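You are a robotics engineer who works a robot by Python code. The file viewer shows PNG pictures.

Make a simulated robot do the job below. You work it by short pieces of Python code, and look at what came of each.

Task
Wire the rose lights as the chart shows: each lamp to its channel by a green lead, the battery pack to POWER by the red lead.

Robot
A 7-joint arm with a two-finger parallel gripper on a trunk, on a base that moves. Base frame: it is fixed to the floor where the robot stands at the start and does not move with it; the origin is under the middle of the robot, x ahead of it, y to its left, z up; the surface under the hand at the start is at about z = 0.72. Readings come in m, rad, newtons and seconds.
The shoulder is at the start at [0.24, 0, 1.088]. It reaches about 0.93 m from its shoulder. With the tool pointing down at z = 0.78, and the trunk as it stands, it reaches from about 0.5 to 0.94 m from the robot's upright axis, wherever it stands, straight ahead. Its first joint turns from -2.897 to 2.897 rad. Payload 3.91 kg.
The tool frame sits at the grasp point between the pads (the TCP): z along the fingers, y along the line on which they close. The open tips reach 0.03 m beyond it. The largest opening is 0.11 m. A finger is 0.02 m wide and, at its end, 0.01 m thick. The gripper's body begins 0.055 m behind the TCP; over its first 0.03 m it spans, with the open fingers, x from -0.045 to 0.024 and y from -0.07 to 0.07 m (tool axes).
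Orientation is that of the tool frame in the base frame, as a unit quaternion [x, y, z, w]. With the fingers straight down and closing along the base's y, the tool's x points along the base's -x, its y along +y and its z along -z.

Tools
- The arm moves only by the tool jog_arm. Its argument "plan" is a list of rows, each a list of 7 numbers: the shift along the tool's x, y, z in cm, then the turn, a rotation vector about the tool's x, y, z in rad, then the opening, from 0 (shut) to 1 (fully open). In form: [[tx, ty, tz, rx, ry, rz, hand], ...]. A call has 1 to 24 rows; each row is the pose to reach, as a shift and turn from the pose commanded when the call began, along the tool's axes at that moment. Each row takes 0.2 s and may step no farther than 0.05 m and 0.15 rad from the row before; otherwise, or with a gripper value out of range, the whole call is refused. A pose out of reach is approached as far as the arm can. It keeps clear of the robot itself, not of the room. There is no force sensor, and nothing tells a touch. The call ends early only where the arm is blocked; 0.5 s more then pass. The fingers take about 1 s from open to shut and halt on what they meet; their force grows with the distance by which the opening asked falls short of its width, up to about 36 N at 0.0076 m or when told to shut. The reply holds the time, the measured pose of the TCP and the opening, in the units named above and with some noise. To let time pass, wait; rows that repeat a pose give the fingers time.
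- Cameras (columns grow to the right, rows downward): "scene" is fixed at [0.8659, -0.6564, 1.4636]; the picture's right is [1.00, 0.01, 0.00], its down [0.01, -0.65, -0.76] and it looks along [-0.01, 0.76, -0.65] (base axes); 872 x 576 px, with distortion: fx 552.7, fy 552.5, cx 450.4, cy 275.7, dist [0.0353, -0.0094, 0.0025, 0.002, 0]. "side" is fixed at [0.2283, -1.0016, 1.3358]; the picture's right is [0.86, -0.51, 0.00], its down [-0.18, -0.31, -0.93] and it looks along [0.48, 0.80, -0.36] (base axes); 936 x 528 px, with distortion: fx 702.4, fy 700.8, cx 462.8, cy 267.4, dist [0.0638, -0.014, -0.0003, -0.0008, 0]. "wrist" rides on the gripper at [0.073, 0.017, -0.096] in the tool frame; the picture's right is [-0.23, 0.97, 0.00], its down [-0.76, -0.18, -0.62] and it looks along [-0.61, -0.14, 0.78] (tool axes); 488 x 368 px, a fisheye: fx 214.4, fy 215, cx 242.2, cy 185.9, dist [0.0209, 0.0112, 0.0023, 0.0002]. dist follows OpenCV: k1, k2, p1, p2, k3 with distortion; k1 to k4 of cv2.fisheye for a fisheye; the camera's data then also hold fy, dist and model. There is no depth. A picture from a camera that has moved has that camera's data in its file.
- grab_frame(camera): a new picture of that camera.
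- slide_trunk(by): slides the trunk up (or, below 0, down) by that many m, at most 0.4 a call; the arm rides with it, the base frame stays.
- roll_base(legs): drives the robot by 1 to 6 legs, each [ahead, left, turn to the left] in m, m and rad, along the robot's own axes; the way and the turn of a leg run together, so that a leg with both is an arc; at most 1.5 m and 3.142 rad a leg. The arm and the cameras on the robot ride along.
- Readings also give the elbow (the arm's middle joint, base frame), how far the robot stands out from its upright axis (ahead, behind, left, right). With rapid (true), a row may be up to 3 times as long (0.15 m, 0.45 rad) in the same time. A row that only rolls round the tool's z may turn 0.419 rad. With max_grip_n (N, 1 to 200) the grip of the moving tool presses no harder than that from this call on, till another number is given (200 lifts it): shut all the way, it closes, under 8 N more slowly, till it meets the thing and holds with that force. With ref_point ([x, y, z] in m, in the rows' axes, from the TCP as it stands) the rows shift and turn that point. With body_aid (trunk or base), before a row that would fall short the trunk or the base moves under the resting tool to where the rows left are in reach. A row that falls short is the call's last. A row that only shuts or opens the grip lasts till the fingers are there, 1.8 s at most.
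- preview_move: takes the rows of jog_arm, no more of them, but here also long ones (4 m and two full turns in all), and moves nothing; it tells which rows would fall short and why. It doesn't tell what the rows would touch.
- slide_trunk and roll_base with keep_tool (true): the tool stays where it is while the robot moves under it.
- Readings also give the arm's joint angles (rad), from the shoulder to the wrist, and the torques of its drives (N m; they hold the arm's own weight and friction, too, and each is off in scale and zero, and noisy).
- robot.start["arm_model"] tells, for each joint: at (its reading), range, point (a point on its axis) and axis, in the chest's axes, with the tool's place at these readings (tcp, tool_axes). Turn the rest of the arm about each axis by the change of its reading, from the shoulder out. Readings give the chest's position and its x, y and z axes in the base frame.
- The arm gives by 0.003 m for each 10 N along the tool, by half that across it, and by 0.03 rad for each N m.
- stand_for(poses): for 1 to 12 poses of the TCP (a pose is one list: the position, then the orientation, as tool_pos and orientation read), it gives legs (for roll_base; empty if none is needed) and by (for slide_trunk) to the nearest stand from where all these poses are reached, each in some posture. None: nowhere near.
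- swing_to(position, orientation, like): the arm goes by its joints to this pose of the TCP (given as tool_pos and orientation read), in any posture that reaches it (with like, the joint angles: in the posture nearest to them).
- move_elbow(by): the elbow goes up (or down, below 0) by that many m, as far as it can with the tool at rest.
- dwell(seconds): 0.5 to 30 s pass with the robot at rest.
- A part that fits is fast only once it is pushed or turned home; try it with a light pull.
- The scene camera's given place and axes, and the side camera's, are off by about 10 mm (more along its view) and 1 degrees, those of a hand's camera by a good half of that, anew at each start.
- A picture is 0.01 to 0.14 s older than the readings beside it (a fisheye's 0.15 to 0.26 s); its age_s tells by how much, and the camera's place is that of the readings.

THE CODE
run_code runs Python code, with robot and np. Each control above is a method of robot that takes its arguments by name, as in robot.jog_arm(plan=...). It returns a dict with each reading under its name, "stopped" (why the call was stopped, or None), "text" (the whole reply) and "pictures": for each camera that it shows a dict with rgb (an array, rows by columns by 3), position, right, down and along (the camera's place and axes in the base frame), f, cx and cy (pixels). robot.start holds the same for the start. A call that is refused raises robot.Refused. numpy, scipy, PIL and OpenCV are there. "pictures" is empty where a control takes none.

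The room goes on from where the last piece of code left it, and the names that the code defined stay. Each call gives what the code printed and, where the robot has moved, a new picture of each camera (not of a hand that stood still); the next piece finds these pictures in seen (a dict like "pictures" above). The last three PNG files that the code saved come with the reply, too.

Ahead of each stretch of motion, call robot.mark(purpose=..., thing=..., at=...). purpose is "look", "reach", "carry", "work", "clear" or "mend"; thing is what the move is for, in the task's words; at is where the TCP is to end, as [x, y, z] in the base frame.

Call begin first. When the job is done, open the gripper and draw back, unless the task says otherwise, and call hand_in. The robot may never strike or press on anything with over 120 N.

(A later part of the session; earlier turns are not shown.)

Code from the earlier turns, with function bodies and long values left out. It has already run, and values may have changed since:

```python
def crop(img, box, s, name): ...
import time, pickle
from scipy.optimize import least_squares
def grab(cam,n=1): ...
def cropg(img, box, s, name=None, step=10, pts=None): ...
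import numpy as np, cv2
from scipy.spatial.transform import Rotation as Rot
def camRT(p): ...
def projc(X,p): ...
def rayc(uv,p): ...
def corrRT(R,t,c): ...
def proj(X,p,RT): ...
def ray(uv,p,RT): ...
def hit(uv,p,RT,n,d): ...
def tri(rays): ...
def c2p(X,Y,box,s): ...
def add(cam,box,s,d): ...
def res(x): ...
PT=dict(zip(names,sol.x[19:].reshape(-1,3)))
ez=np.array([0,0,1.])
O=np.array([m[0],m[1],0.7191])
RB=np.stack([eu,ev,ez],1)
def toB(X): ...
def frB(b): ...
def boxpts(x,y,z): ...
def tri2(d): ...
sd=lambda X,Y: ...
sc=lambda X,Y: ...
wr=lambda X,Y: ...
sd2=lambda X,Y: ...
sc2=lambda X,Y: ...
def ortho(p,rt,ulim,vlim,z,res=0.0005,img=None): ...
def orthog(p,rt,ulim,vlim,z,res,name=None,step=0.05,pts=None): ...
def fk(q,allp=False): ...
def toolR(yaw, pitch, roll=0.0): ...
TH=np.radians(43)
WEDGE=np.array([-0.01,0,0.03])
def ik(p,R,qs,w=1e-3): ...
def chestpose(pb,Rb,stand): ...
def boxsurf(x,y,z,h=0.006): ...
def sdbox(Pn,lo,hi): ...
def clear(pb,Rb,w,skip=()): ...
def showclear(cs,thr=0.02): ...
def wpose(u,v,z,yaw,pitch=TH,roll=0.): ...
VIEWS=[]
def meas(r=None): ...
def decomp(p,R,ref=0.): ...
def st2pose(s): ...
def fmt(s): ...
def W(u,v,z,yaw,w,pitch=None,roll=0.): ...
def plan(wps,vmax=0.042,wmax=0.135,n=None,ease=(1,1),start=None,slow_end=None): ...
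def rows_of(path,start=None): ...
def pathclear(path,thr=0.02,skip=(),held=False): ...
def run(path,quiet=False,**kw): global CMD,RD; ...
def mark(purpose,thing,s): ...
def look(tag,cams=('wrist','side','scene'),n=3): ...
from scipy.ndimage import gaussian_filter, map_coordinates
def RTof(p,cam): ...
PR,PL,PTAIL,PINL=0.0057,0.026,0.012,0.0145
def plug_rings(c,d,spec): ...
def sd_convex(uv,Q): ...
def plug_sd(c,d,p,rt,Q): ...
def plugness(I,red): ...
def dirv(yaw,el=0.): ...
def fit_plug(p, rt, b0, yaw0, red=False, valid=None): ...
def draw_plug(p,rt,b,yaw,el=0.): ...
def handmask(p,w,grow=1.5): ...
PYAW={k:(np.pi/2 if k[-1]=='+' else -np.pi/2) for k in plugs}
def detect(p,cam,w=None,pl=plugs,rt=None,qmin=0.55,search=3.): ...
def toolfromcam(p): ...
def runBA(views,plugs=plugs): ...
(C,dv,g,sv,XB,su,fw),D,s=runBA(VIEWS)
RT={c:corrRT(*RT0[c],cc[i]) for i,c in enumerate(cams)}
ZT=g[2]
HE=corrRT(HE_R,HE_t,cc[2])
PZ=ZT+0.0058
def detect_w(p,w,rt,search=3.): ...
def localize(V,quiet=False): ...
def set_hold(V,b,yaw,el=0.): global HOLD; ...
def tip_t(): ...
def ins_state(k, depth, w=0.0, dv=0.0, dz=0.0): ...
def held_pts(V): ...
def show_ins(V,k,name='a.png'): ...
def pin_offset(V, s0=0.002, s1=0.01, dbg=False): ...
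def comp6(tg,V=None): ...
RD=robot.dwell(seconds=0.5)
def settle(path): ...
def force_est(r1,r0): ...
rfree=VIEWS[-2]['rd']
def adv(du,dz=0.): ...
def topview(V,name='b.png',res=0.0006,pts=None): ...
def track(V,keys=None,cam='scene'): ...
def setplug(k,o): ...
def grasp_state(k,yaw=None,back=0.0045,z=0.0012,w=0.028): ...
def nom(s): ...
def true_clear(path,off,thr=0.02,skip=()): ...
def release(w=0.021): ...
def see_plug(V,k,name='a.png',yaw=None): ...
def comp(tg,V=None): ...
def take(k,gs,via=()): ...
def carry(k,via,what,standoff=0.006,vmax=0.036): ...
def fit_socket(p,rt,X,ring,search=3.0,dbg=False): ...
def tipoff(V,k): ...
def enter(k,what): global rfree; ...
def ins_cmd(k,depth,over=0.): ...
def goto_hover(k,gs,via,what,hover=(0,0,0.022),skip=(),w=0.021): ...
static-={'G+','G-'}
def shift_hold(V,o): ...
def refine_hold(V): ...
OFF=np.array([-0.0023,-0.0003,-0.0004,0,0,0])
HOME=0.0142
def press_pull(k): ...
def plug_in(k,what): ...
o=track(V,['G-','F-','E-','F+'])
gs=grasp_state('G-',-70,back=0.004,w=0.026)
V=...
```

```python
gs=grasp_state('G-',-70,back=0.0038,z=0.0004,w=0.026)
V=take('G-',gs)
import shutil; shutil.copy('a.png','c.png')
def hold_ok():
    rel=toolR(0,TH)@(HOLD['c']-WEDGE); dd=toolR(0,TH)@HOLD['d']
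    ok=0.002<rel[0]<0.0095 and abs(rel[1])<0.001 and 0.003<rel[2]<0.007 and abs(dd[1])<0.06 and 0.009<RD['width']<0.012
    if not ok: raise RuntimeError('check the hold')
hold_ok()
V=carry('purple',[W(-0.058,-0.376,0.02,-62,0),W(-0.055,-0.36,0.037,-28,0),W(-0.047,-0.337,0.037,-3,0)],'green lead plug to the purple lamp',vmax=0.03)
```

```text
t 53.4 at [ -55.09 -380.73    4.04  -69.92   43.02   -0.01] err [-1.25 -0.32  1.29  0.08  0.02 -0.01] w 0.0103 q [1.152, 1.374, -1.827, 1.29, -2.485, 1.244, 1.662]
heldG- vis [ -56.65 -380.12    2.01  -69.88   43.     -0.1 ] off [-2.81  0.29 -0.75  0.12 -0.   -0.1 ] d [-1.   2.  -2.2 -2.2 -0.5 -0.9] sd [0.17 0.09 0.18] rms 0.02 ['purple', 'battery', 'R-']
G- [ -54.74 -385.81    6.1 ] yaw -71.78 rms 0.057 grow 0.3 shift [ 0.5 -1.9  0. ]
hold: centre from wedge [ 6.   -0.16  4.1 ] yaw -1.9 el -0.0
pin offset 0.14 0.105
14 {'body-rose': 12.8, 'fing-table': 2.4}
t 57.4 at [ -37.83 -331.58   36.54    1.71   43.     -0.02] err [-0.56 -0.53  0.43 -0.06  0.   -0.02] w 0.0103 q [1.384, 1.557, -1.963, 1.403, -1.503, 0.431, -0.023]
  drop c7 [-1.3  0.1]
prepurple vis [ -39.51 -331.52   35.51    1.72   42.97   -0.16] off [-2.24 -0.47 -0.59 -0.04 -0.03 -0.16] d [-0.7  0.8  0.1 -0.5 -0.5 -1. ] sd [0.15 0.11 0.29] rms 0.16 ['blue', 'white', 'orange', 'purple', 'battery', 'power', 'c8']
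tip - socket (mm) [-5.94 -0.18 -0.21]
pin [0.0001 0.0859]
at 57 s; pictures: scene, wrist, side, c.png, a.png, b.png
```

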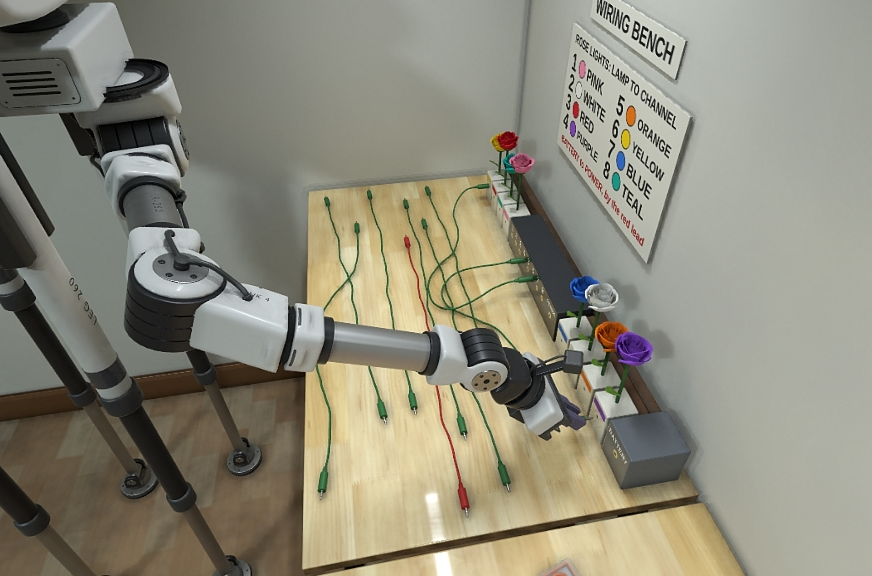

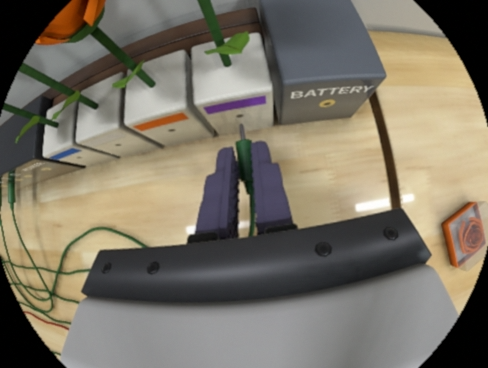

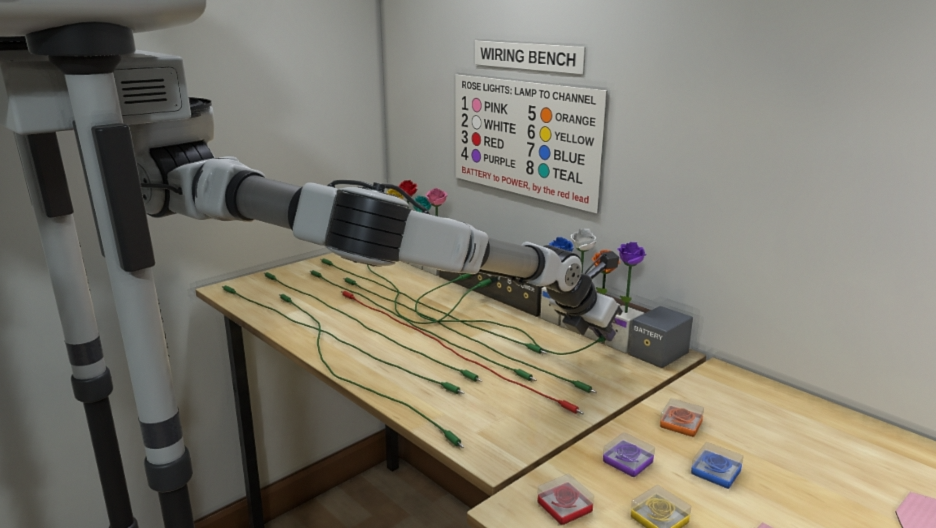

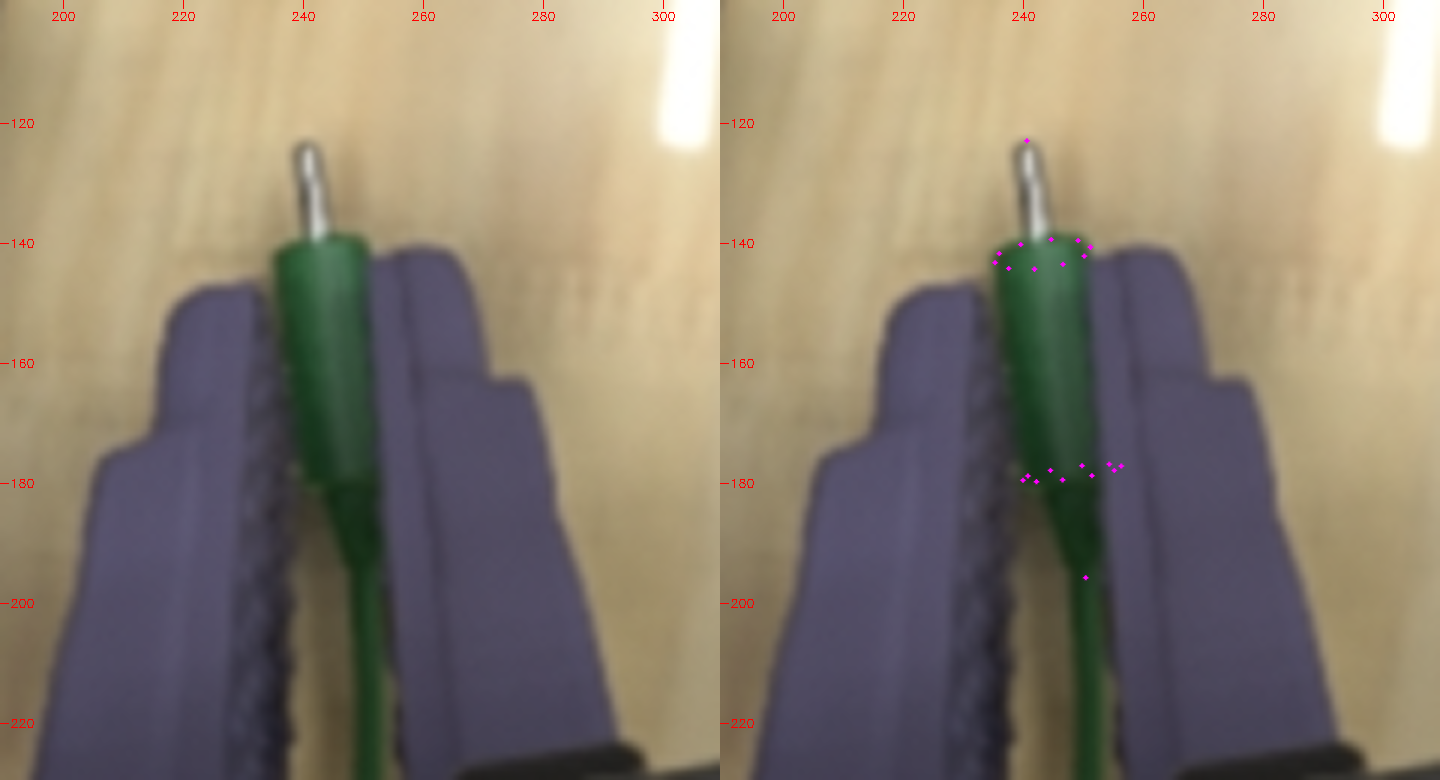

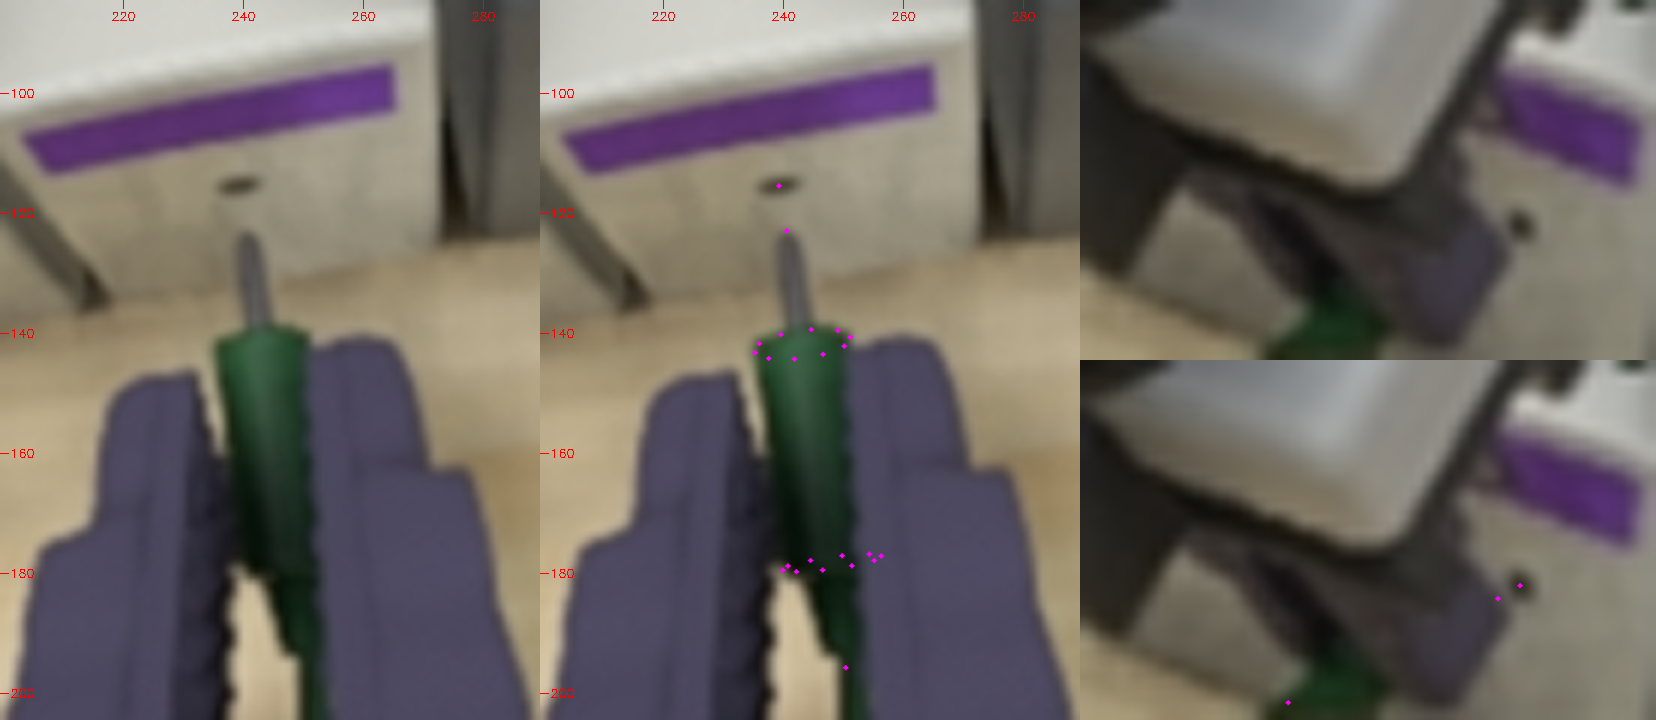

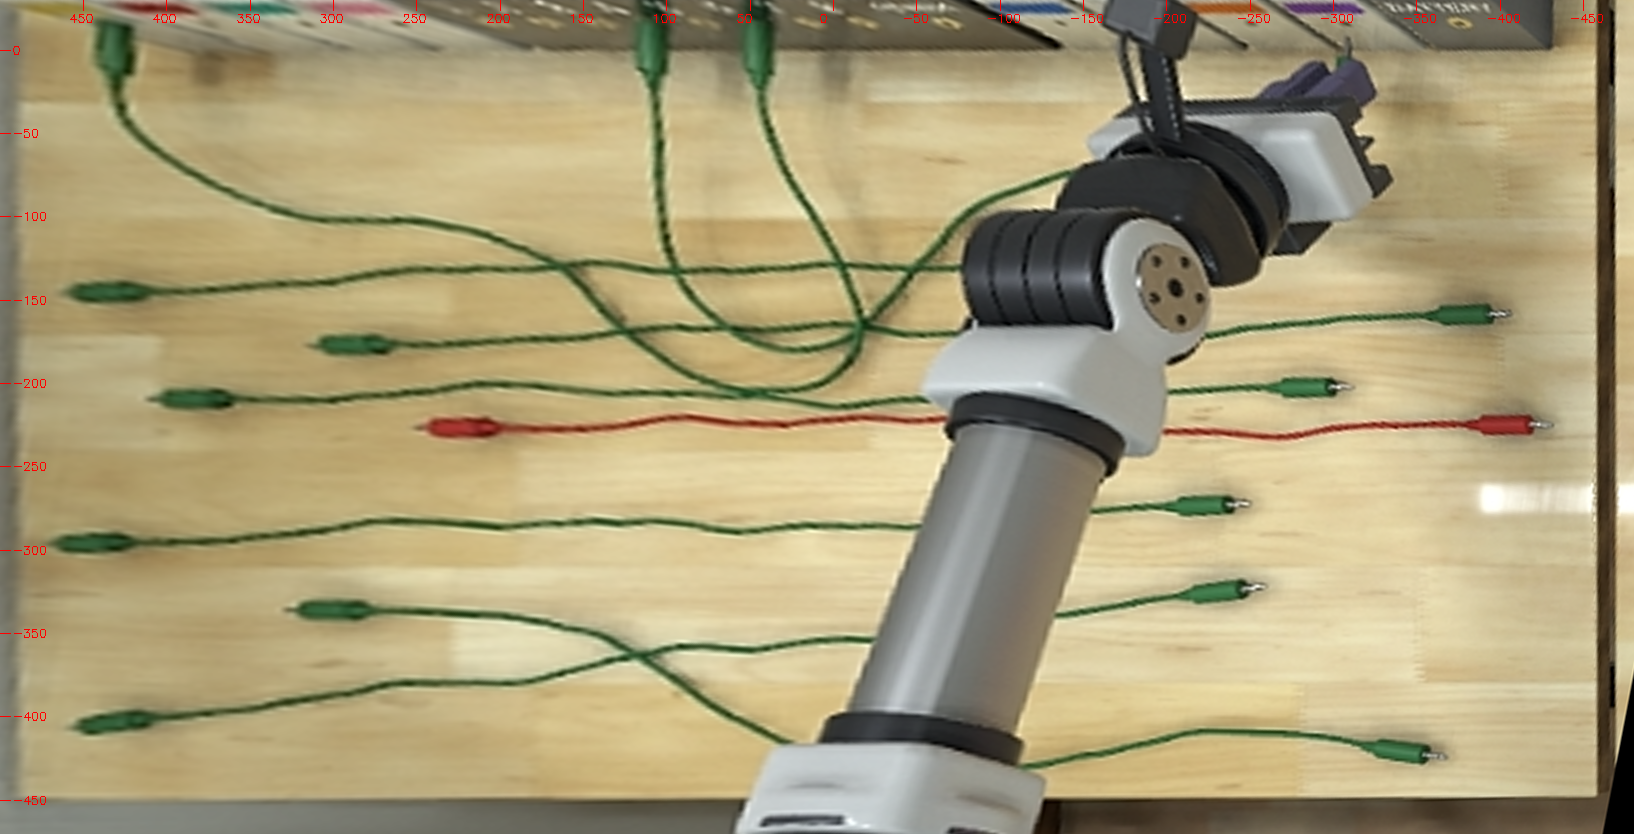

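```python
V=plug_in('purple','green lead plug into the purple lamp')
cropg(V['side']['rgb'],(470,300,650,400),8,'c.png')
```

```text
t 59.0 at [ -28.02 -330.66   37.42    1.86   42.9     0.06] err [-2.19  0.23  1.12  0.05 -0.12 -0.1 ] w 0.0103 q [1.358, 1.545, -1.95, 1.367, -1.484, 0.445, -0.045]
  drop c7 [-2.3  0.1]
inpurple vis [ -30.18 -331.56   36.15    1.8    42.84   -0.22] off [-4.35 -0.67 -0.15 -0.01 -0.18 -0.38] d [-4.8  0.5 -0.1 -2.5 -1.1 -1.1] sd [0.16 0.14 0.28] rms 0.23 ['blue', 'white', 'orange', 'battery', 'power', 'c8']
tip - socket (mm) [ 3.4  -0.17  0.36]
force [ 2.  -1.4 -0.1]
press force [11.2 -2.7 -2.7]
home depth [14.12 -0.56 -0.09]
pull force [-6.4  1.2  2.5]
tip - socket (mm) [14.17 -0.62 -0.08]
moved under pull 0.05 off [ 2.58 -0.53 -1.05 -0.19  0.19 -0.28]
at 61 s; pictures: scene, wrist, side, a.png, b.png, c.png
```

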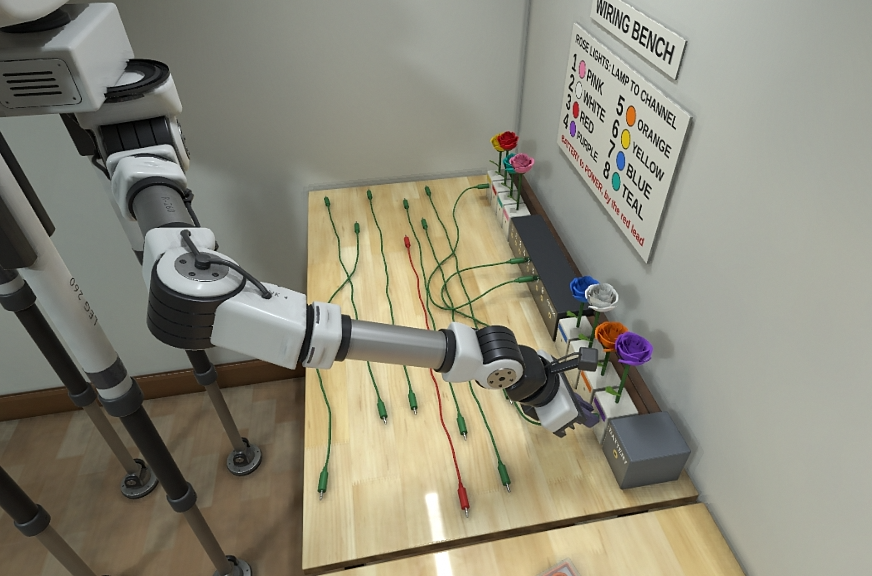

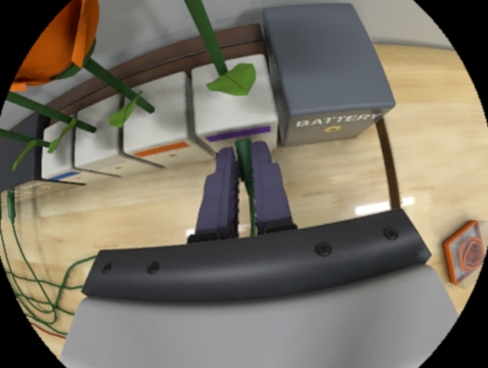

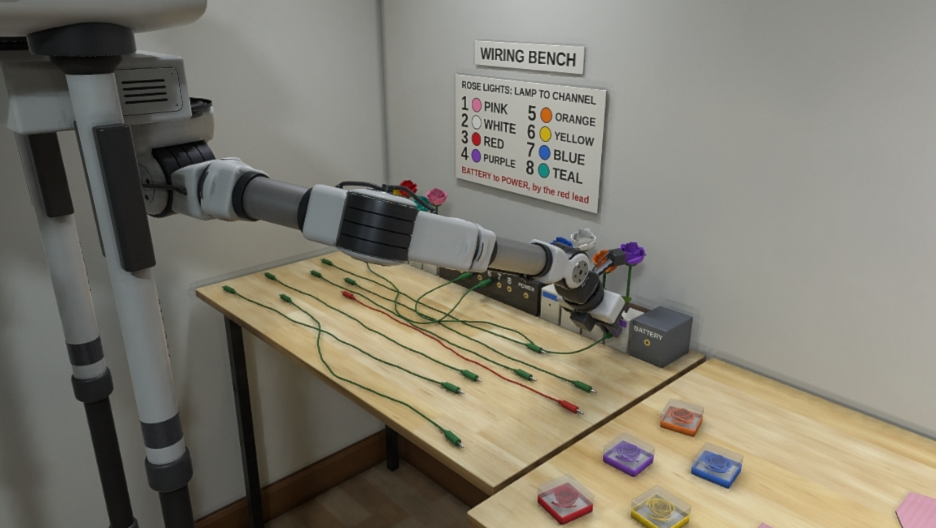

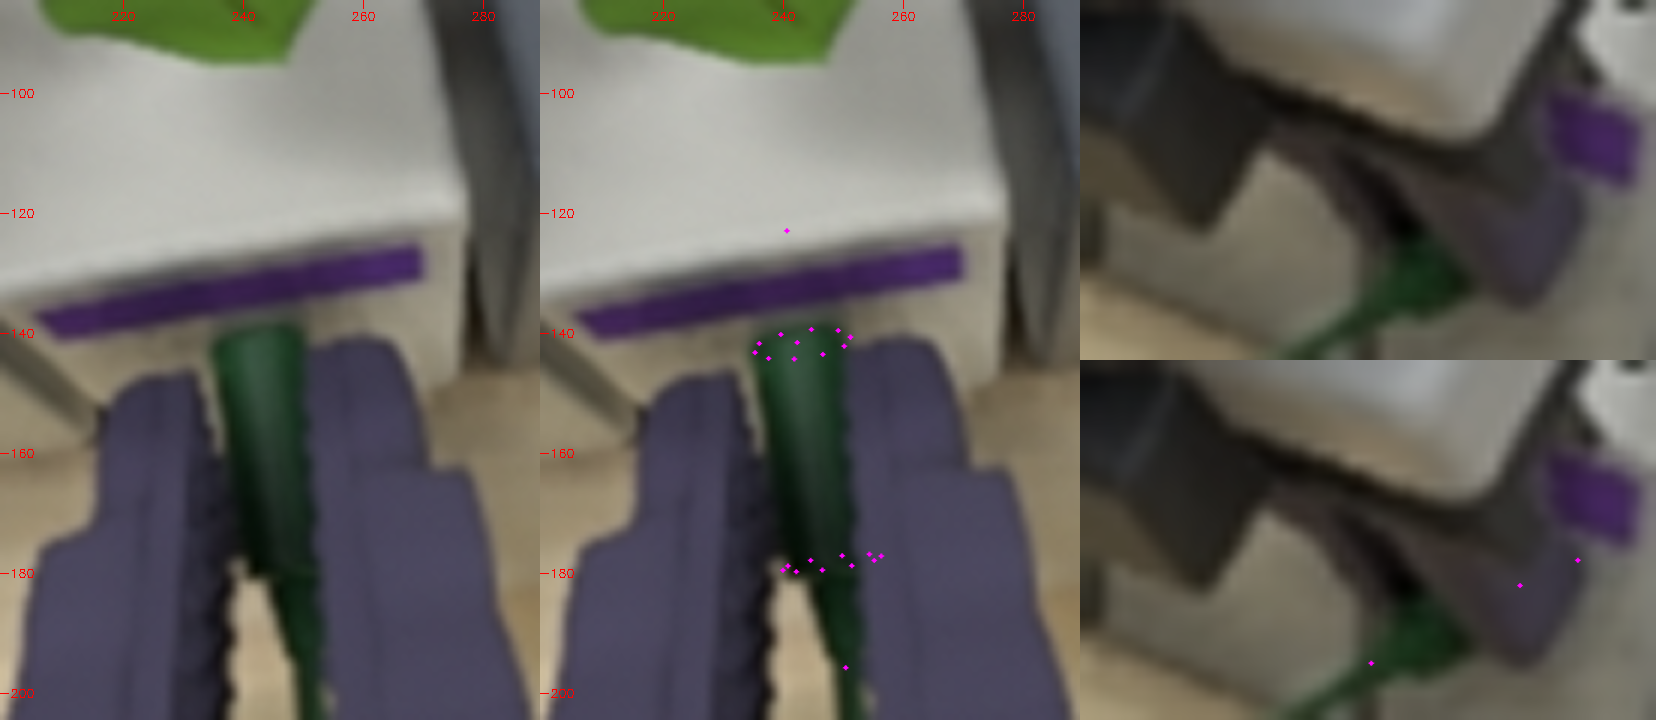

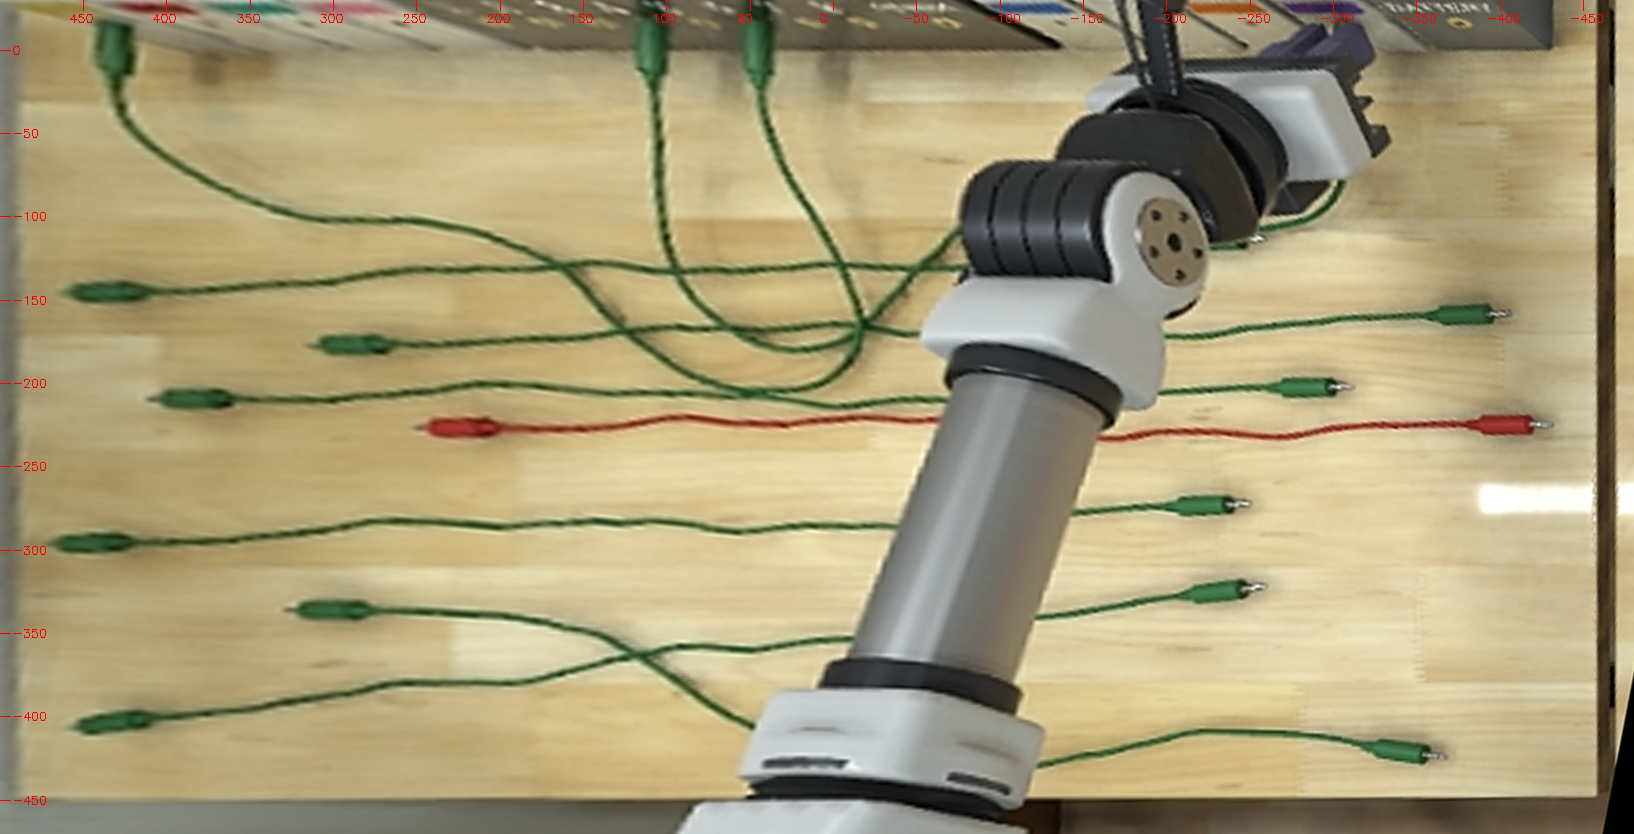

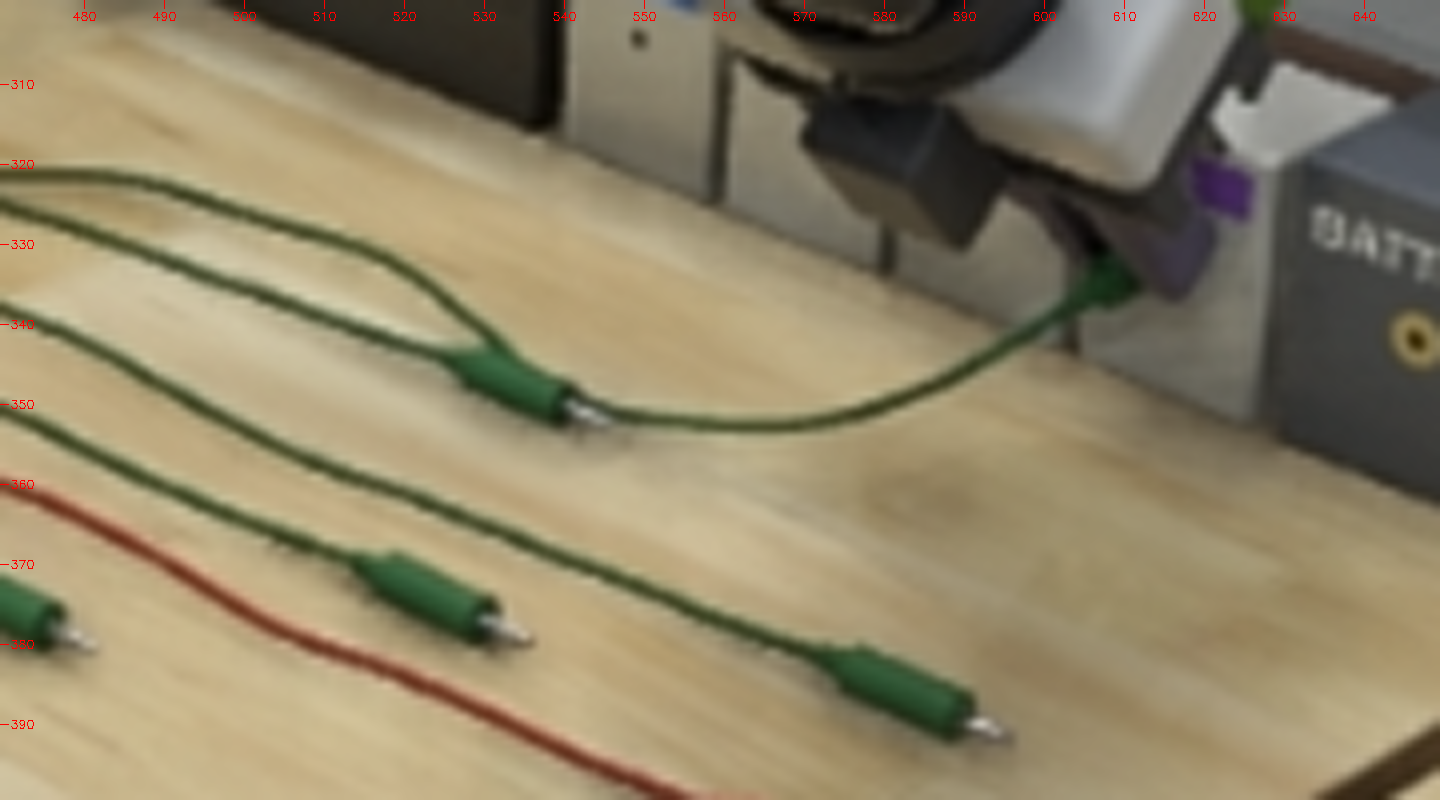

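```python
def press_pull(k):
    path=[ins_cmd(k,0.0085),ins_cmd(k,0.012),ins_cmd(k,HOME,0.0005),ins_cmd(k,HOME,0.003),ins_cmd(k,HOME,0.0045),ins_cmd(k,HOME,0.0046)]
    run(path,quiet=True); f=force_est(RD,rfree); r1=RD; print('press force',f)
    V=localize(look('home'+k,cams=('wrist',),n=2),quiet=True); print('home depth',np.round(tipoff(V,k)*1e3,2)); d1=tipoff(V,k)[0]
    if d1<0.0132: V['side']=grab('side'); show_ins(V,k); raise RuntimeError('not home')
    run([ins_cmd(k,HOME,0.0012),ins_cmd(k,HOME,-0.0014),ins_cmd(k,HOME,-0.0020),ins_cmd(k,HOME,-0.0021)],quiet=True); print('pull force',force_est(RD,rfree))
    V=localize(look('pull'+k,n=3),quiet=True); show_ins(V,k); print('moved under pull',round((tipoff(V,k)[0]-d1)*1e3,2),'off',fmt(V['off']-HOLD['off']))
    topview(V); return V
o=track(V,['F+','E+','D+','R+','C+','B+','A+','E-','D-','R-','C-','B-','A-'])
static.discard('F-')
o=fit_plug(V['scene'],RT['scene'],np.r_[toB(PT['F+'])[:2],PZ],PYAW['F+']); print(o); PYAW['F+']=np.radians(92)
gs=grasp_state('F+',back=0.0048,w=0.021); print(fmt(gs),showclear([clear(*st2pose(gs+[0,0,z,0,0,0,0]),0.023) for z in (0,0.01,0.02)],0.04))
V=goto_hover('F+',gs,[W(-0.085,-0.27,0.095,6,0.021),W(-0.13,0.1,0.105,55,0.021),W(-0.144,0.37,0.06,90,0.021)],'third green lead, left plug',skip=('purple',))
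```

```text
(array([-0.1459,  0.4303,  0.0061]), np.float64(1.5977735647373972), 0.07313383807831243, np.float64(-0.19854986843038933))
[-146.2   425.68    1.5    92.     43.      0.  ] {'body-table': np.float64(39.8), 'fing-table': np.float64(1.5)}
23 {'fing-row': 6.7}
t 67.0 at [-146.02  425.28   23.95   92.11   43.04   -0.04] err [-2.12 -0.7   0.05  0.11  0.04 -0.04] w 0.0208 q [0.344, 1.403, -1.826, 1.545, -1.328, 0.639, -0.602]
hoverF+ vis [-145.64  426.55   23.72   92.08   43.03   -0.03] off [-1.74  0.57 -0.18  0.08  0.03 -0.03] d [ 0.4  1.2 -0.5 -0.3  0.5  0.4] sd [0.63 0.46 0.8 ] rms 0.02 ['B+', 'C+']
F+ [-145.93  430.39    6.1 ] yaw 92.51 rms 0.073 grow 0.03 shift [ 0.4 -0.1  0. ]
at 67 s; pictures: scene, wrist, side, a.png, b.png
```

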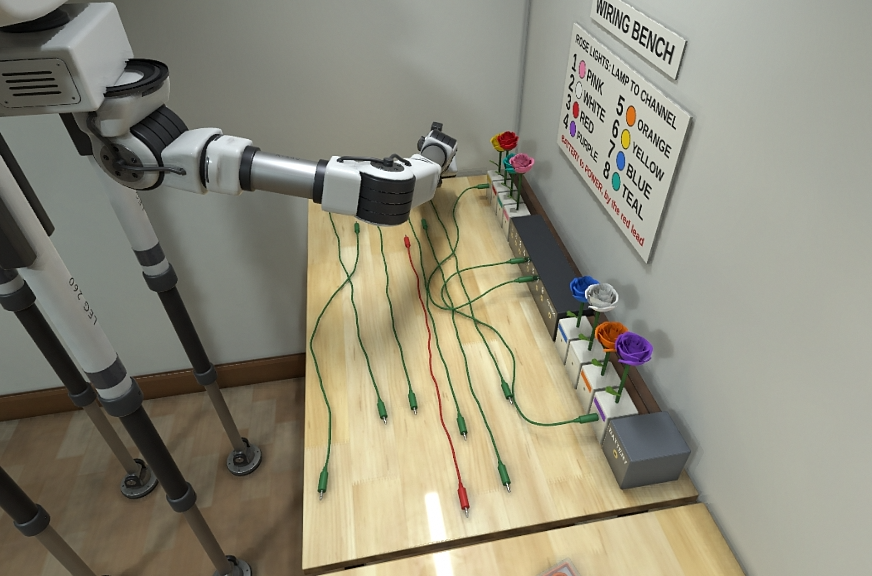

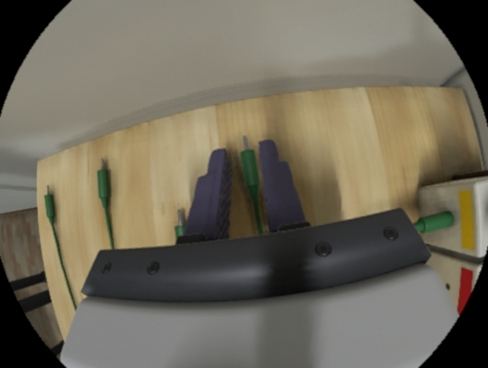

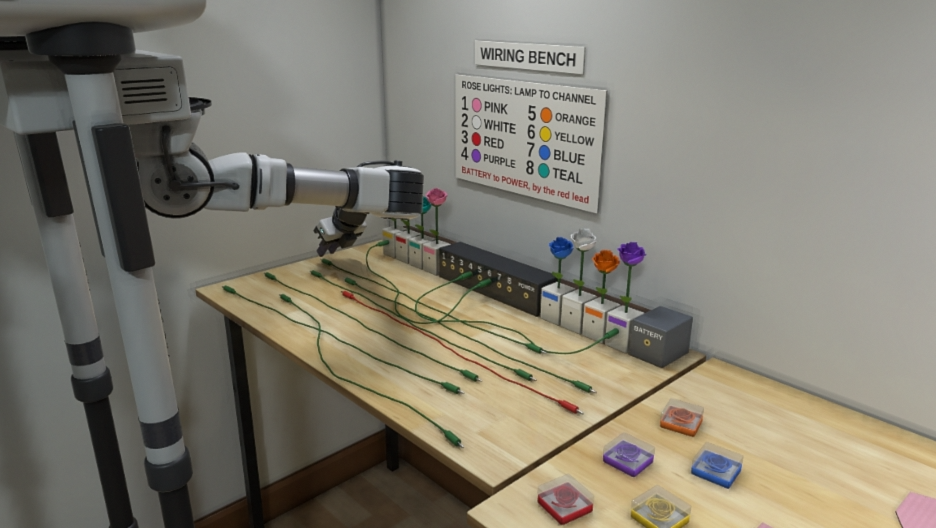

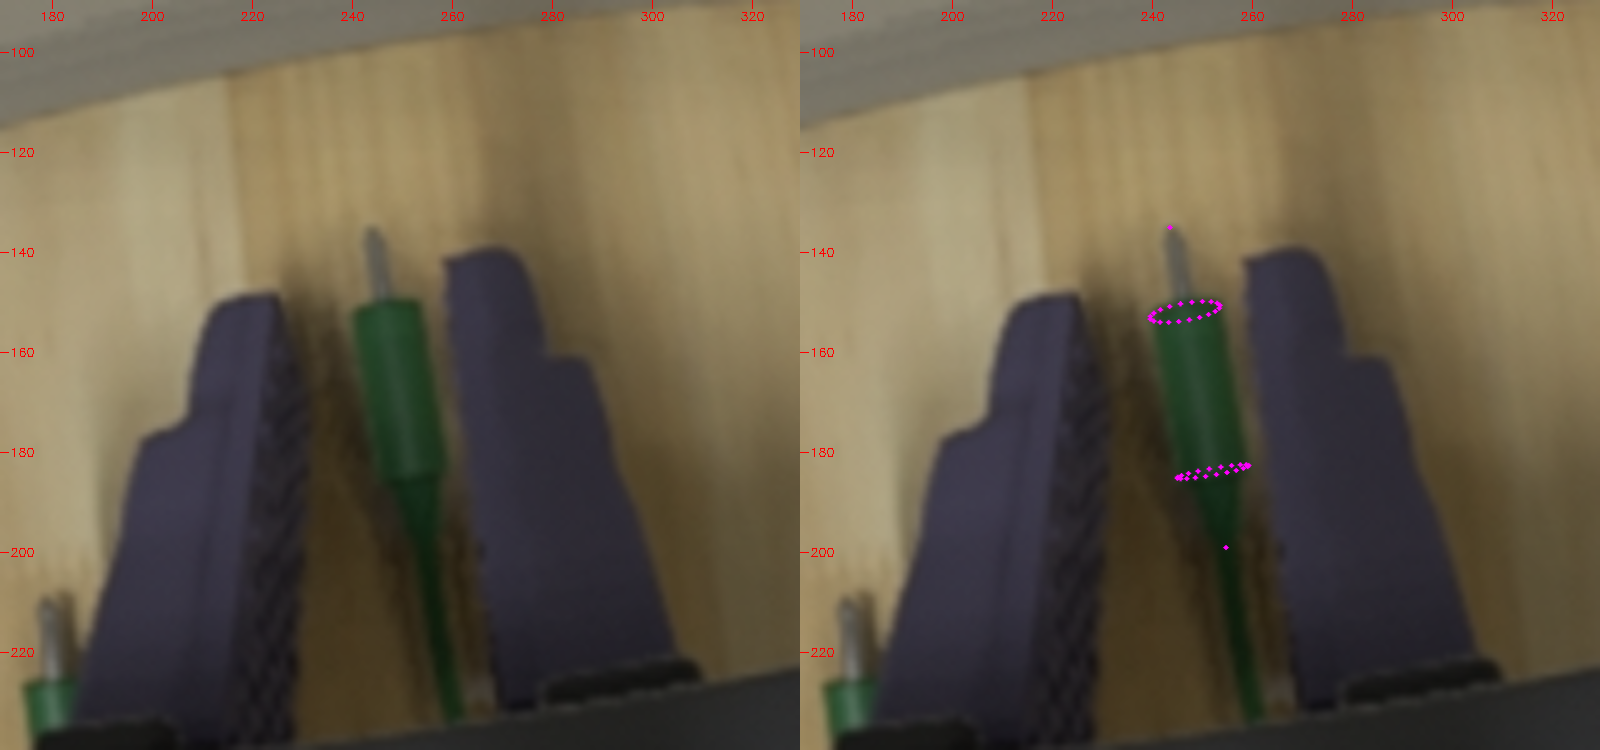

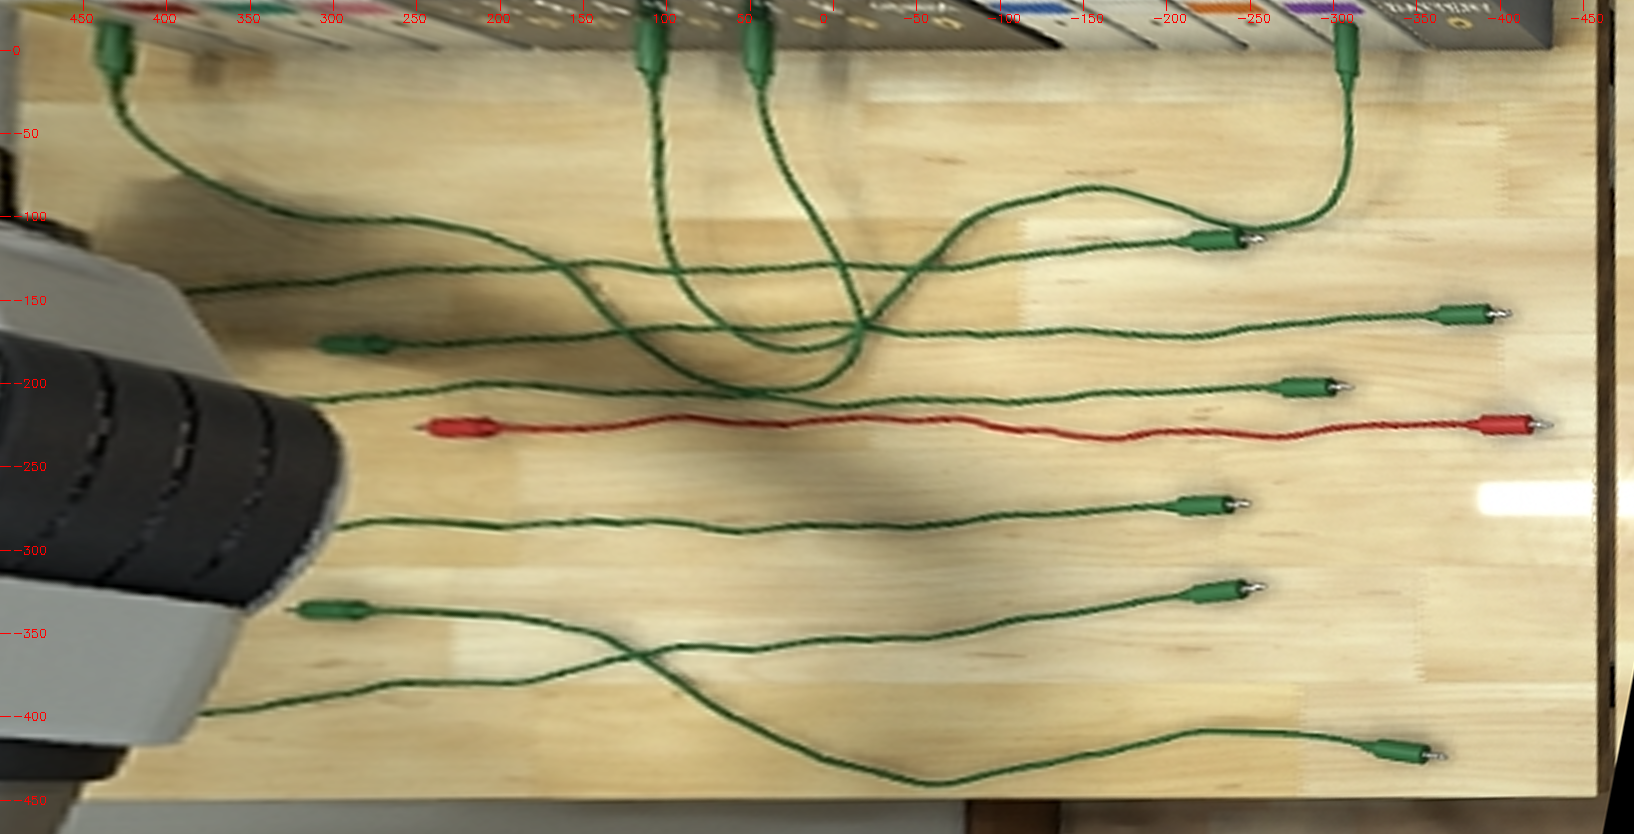

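```python
GU=np.arange(-0.44,0.0,0.001); GV=np.arange(-0.445,0.482,0.001)
_U,_V=np.meshgrid(GU,GV,indexing='ij'); GX=frB(np.stack([_U.ravel(),_V.ravel(),np.full(_U.size,ZT)],1))
def tex(V,rt):
    p=V['wrist']; I=p['rgbf']; R,G,B=I[...,0],I[...,1],I[...,2]; S=R+G+B+1
    wood=((R-G)/S>0.012)&((R-G)/S<0.11)&((R-B)/S>0.06)&(R<248)&(R>60)&handmask(p,V['rd']['width']+0.002,5)
    wood=cv2.erode(wood.astype(np.uint8),np.ones((7,7),np.uint8))
    uv=proj(GX,p,rt).astype(np.float32).reshape(_U.shape+(2,))
    L=cv2.remap(np.log(R+G+2*B+1).astype(np.float32),uv[...,0],uv[...,1],cv2.INTER_CUBIC); m=cv2.remap(wood,uv[...,0],uv[...,1],cv2.INTER_NEAREST).astype(np.float32)
    res=np.linalg.norm(np.gradient(uv,axis=0),axis=-1)
    gf=lambda a,s:cv2.GaussianBlur(a,(0,0),s)
    T=gf(L*m,1.2)/(gf(m,1.2)+1e-4)-gf(L*m,5)/(gf(m,5)+1e-4)
    return T*m,(gf(m,2)>0.97)&(res>0.3),res
REFS=[]
def add_ref(V): REFS.append((V['tag'],)+tex(V,V['rt']))
def tex_match(V,rt,excl=(),h=12):
    T,m,res=tex(V,rt); out=[]; p=V['wrist']
    for i in range(h+4,len(GU)-h-4,2*h-4):
        for j in range(h+4,len(GV)-h-4,2*h+6):
            sl=(slice(i-h,i+h+1),slice(j-h,j+h+1))
            if m[sl].mean()<0.75: continue
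            cand=[(r[3][i,j]*((r[2][sl]&m[sl]).mean()>0.7),n) for n,r in enumerate(REFS) if r[0] not in excl]
            for sc,n in sorted(cand,reverse=True)[:2]:
                if sc<=0: break
                _,Tr,mr,rr=REFS[n]; mm=mr[sl]&m[sl]; a=Tr[sl][mm]; ii,jj=np.nonzero(mm); ii=ii+i-h; jj=jj+j-h
                if a.std()<0.004: continue
                gi,gj=np.gradient(Tr[sl]); J=np.stack([gi[mm],gj[mm]],1); w,E=np.linalg.eigh(J.T@J); e=E[:,1]
                if w[0]>0.3*w[1]: continue
                ds=np.arange(-3,3.01,0.25); cs=np.array([np.corrcoef(a,map_coordinates(T,[ii+d*e[0],jj+d*e[1]],order=1))[0,1] for d in ds]); b=int(np.nanargmax(cs))
                if b in(0,len(ds)-1) or cs[b]<0.8: continue
                d=ds[b]+0.25*0.5*(cs[b-1]-cs[b+1])/(cs[b-1]-2*cs[b]+cs[b+1])
                wt=(J@e)**2; ci=(wt*ii).sum()/wt.sum(); cj=(wt*jj).sum()/wt.sum()
                Xr=np.array([GU[0]+ci*0.001,GV[0]+cj*0.001,ZT]); n3=np.array([e[0],e[1],0])
                out.append((proj(frB(Xr+n3*d*0.001),p,rt)[0],Xr,n3,0.00028*np.hypot(1/res[i,j],1/rr[i,j])))
    return out
def localize(V,quiet=False,usetex=True,excl=()):
    p=V['wrist']; R0_,t0=toolfromcam(p); d=np.zeros(6)
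    pc,Rc=st2pose(V['cmd'][:6]+OFF); tc=frB(pc)
    def pose(d):
        R=Rot.from_rotvec(d[:3]).as_matrix()@R0_; t=t0+d[3:]; return R,t,(R@HE[0],t+R@HE[1])
    det=detect_w(p,V['rd']['width'],pose(d)[2]); ks=list(det); sd=np.full(6,np.nan); e=np.zeros((0,2)); tm=[]; et=np.zeros(0)
    def solve(d):
        X=np.array([det[k][0] for k in ks]).reshape(-1,3); uv=np.array([det[k][1] for k in ks]).reshape(-1,2); sg=np.array([0.28 if k[-1] in '+-' else 0.16 for k in ks]).reshape(-1,1)
        if tm: tu,tX,tn,ts=[np.array(z) for z in zip(*tm)]
        def parts(d):
            rt=pose(d)[2]; a=(proj(X,p,rt)-uv) if len(X) else np.zeros((0,2))
            b=((toB(hit(tu,p,rt,ez,O[2]+ZT))-tX)*tn).sum(1)/ts if tm else np.zeros(0)
            return a,b
        def f(d):
            a,b=parts(d); return np.r_[(a/sg).ravel(),b*0.7,d[:3]/0.003,(d[3:]-[-0.0008,0,-0.0007])/0.0011]
        s=least_squares(f,d,x_scale=0.001,loss='soft_l1',f_scale=1.5)
        return (s.x,np.sqrt(np.diag(np.linalg.inv(s.jac.T@s.jac))))+parts(s.x)
    for stage in range(2 if usetex and REFS else 1):
        if stage: tm=tex_match(V,pose(d)[2],excl=tuple(excl)+(V['tag'],))
        while True:
            d,sd,e,et=solve(d); n=np.linalg.norm(e,axis=1)
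            if len(n) and n.max()>0.9:
                if not quiet: print('  drop',ks[n.argmax()],e[n.argmax()].round(1))
                ks.pop(int(n.argmax())); continue
            break
    R,t,rt=pose(d); V['rt']=rt; V['R']=R; V['t']=t; V['det2']={k:det[k] for k in ks}; V['sd']=sd
    V['st']=decomp(toB(t),RB.T@R,V['cmd'][3]); V['off']=V['st']-V['cmd'][:6]
    if not quiet: print(V['tag'],'vis',fmt(V['st']),'off',fmt(V['off']),'sd',np.round(sd[3:]*1e3,2),'rms',np.sqrt((e**2).mean()).round(2) if len(e) else None,len(ks),'marks,',len(tm),'grain',np.median(np.abs(et)).round(2) if len(et) else None)
    return V
byt={V['tag']:V for V in VIEWS}
for Vx,d in zip(VIEWS[:4],dv):
    if 'rt' not in Vx:
        R,t=toolfromcam(Vx['wrist']); R=Rot.from_rotvec(d[:3]).as_matrix()@R; t=t+d[3:]; Vx['rt']=(R@HE[0],t+R@HE[1])
for tag in ['start','afterbase','way1','hoverH+','preYellow3','hoverH-','heldH-','prec6','hoverG+','heldG+','prec4','hoverG-','prepurple']: add_ref(byt[tag])
# check: grain alone against the marks
t=time.time()
_dw=detect_w
detect_w=lambda *a,**k:{}
for tag in ['hoverH+','heldH+','heldH-','heldG+','heldG-','prec4']:
    Vx=dict(byt[tag]); st=Vx['st'].copy(); localize(Vx,excl=(tag.replace('held','hover'),)); print('   grain - marks',fmt(Vx['st']-st))
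detect_w=_dw
V=localize(VIEWS[-1]); print(time.time()-t)
```

```text
hoverH+ vis [-43.28 390.87  28.89  59.9   42.95  -0.28] off [-3.28 -0.13  0.89 -0.1  -0.05 -0.28] sd [0.39 1.08 0.64] rms None 0 marks, 9 grain 0.3
   grain - marks [-0.19  0.55  0.1   0.09  0.33  0.08]
heldH+ vis [-33.75 400.19   0.17  59.95  43.01  -0.11] off [-1.49  2.02 -0.64 -0.05  0.01 -0.11] sd [0.4  1.08 0.66] rms None 0 marks, 7 grain 0.49
   grain - marks [-0.26  0.79  0.35  0.02  0.23  0.08]
heldH- vis [ -38.24 -234.58    2.1   -57.08   43.27   -0.35] off [-2.57  1.21  0.73 -0.08  0.27 -0.35] sd [0.71 1.07 0.92] rms None 0 marks, 7 grain 0.3
   grain - marks [-0.15  0.35  0.53  0.07 -0.03  0.09]
heldG+ vis [-69.56 278.63   2.54  91.43  43.09   0.02] off [-2.96 -0.35 -0.04 -0.07  0.09  0.02] sd [0.35 0.97 0.46] rms None 0 marks, 56 grain 0.29
   grain - marks [ 0.13 -0.08  0.2  -0.01 -0.09 -0.01]
heldG- vis [ -56.77 -379.59    2.49  -69.73   43.01    0.03] off [-2.92  0.82 -0.27  0.27  0.01  0.03] sd [0.31 0.94 0.48] rms None 0 marks, 19 grain 0.41
   grain - marks [-0.11  0.53  0.48  0.15  0.01  0.13]
prec4 vis [-38.68  64.14  36.51   0.32  43.29  -0.09] off [-2.86 -0.44  0.07  0.34  0.11 -0.09] sd [0.3  1.   0.66] rms None 0 marks, 44 grain 0.46
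   grain - marks [-0.2  -1.29  0.34 -0.    0.25 -0.11]
hoverF+ vis [-145.88  426.59   23.68   92.08   42.99   -0.07] off [-1.98  0.61 -0.22  0.08 -0.01 -0.07] sd [0.28 0.48 0.26] rms 0.04 2 marks, 33 grain 0.3
1.8330209255218506
at 67 s; pictures: none, as the robot has not moved
```

```python
setplug('F+',see_plug(V,'F+',None)); add_ref(V)
gs=grasp_state('F+',back=0.005,z=0.0005,w=0.021)
V=take('F+',gs); shutil.copy('a.png','c.png'); hold_ok()
V=carry('c2',[W(-0.142,0.425,0.025,86,0),W(-0.115,0.405,0.095,35,0),W(-0.078,0.30,0.112,2,0),W(-0.066,0.15,0.085,0,0),W(-0.052,0.126,0.043,0,0)],'green lead plug to channel 2',vmax=0.038)
```

```text
F+ [-146.15  430.4     6.1 ] yaw 92.5 rms 0.073 grow 0.03 shift [-0.2  0.   0. ]
t 68.7 at [-145.78  425.93    2.25   92.55   43.07   -0.04] err [-1.83  1.14  1.24  0.05  0.07 -0.04] w 0.0104 q [0.335, 1.361, -1.838, 1.508, -1.33, 0.63, -0.649]
heldF+ vis [-146.14  426.48    0.5    92.51   42.99   -0.06] off [-2.19  1.68 -0.51  0.   -0.01 -0.06] sd [0.21 0.45 0.19] rms 0.04 2 marks, 44 grain 0.14
F+ [-146.54  430.41    6.1 ] yaw 89.74 rms 0.061 grow 0.24 shift [-0.2 -0.1  0. ]
hold: centre from wedge [3.94 0.22 5.6 ] yaw -2.77 el 0.0
pin offset 0.46 0.107
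22 {'fing-table': 0.6}
t 73.3 at [-36.35 123.95  34.87   2.29  43.14  -0.14] err [-1.15 -0.53  0.27 -0.02  0.14 -0.14] w 0.0104 q [0.782, 1.489, -1.929, 1.923, -2.571, 1.066, 1.478]
prec2 vis [-40.33 123.26  33.32   2.47  42.99  -0.09] off [-5.13 -1.22 -1.28  0.16 -0.   -0.09] sd [0.08 0.08 0.12] rms 0.08 9 marks, 39 grain 0.5
tip - socket (mm) [-8.83 -0.82 -0.88]
pin [0.0003 0.0764]
at 73 s; pictures: scene, wrist, side, c.png, a.png, b.png
```

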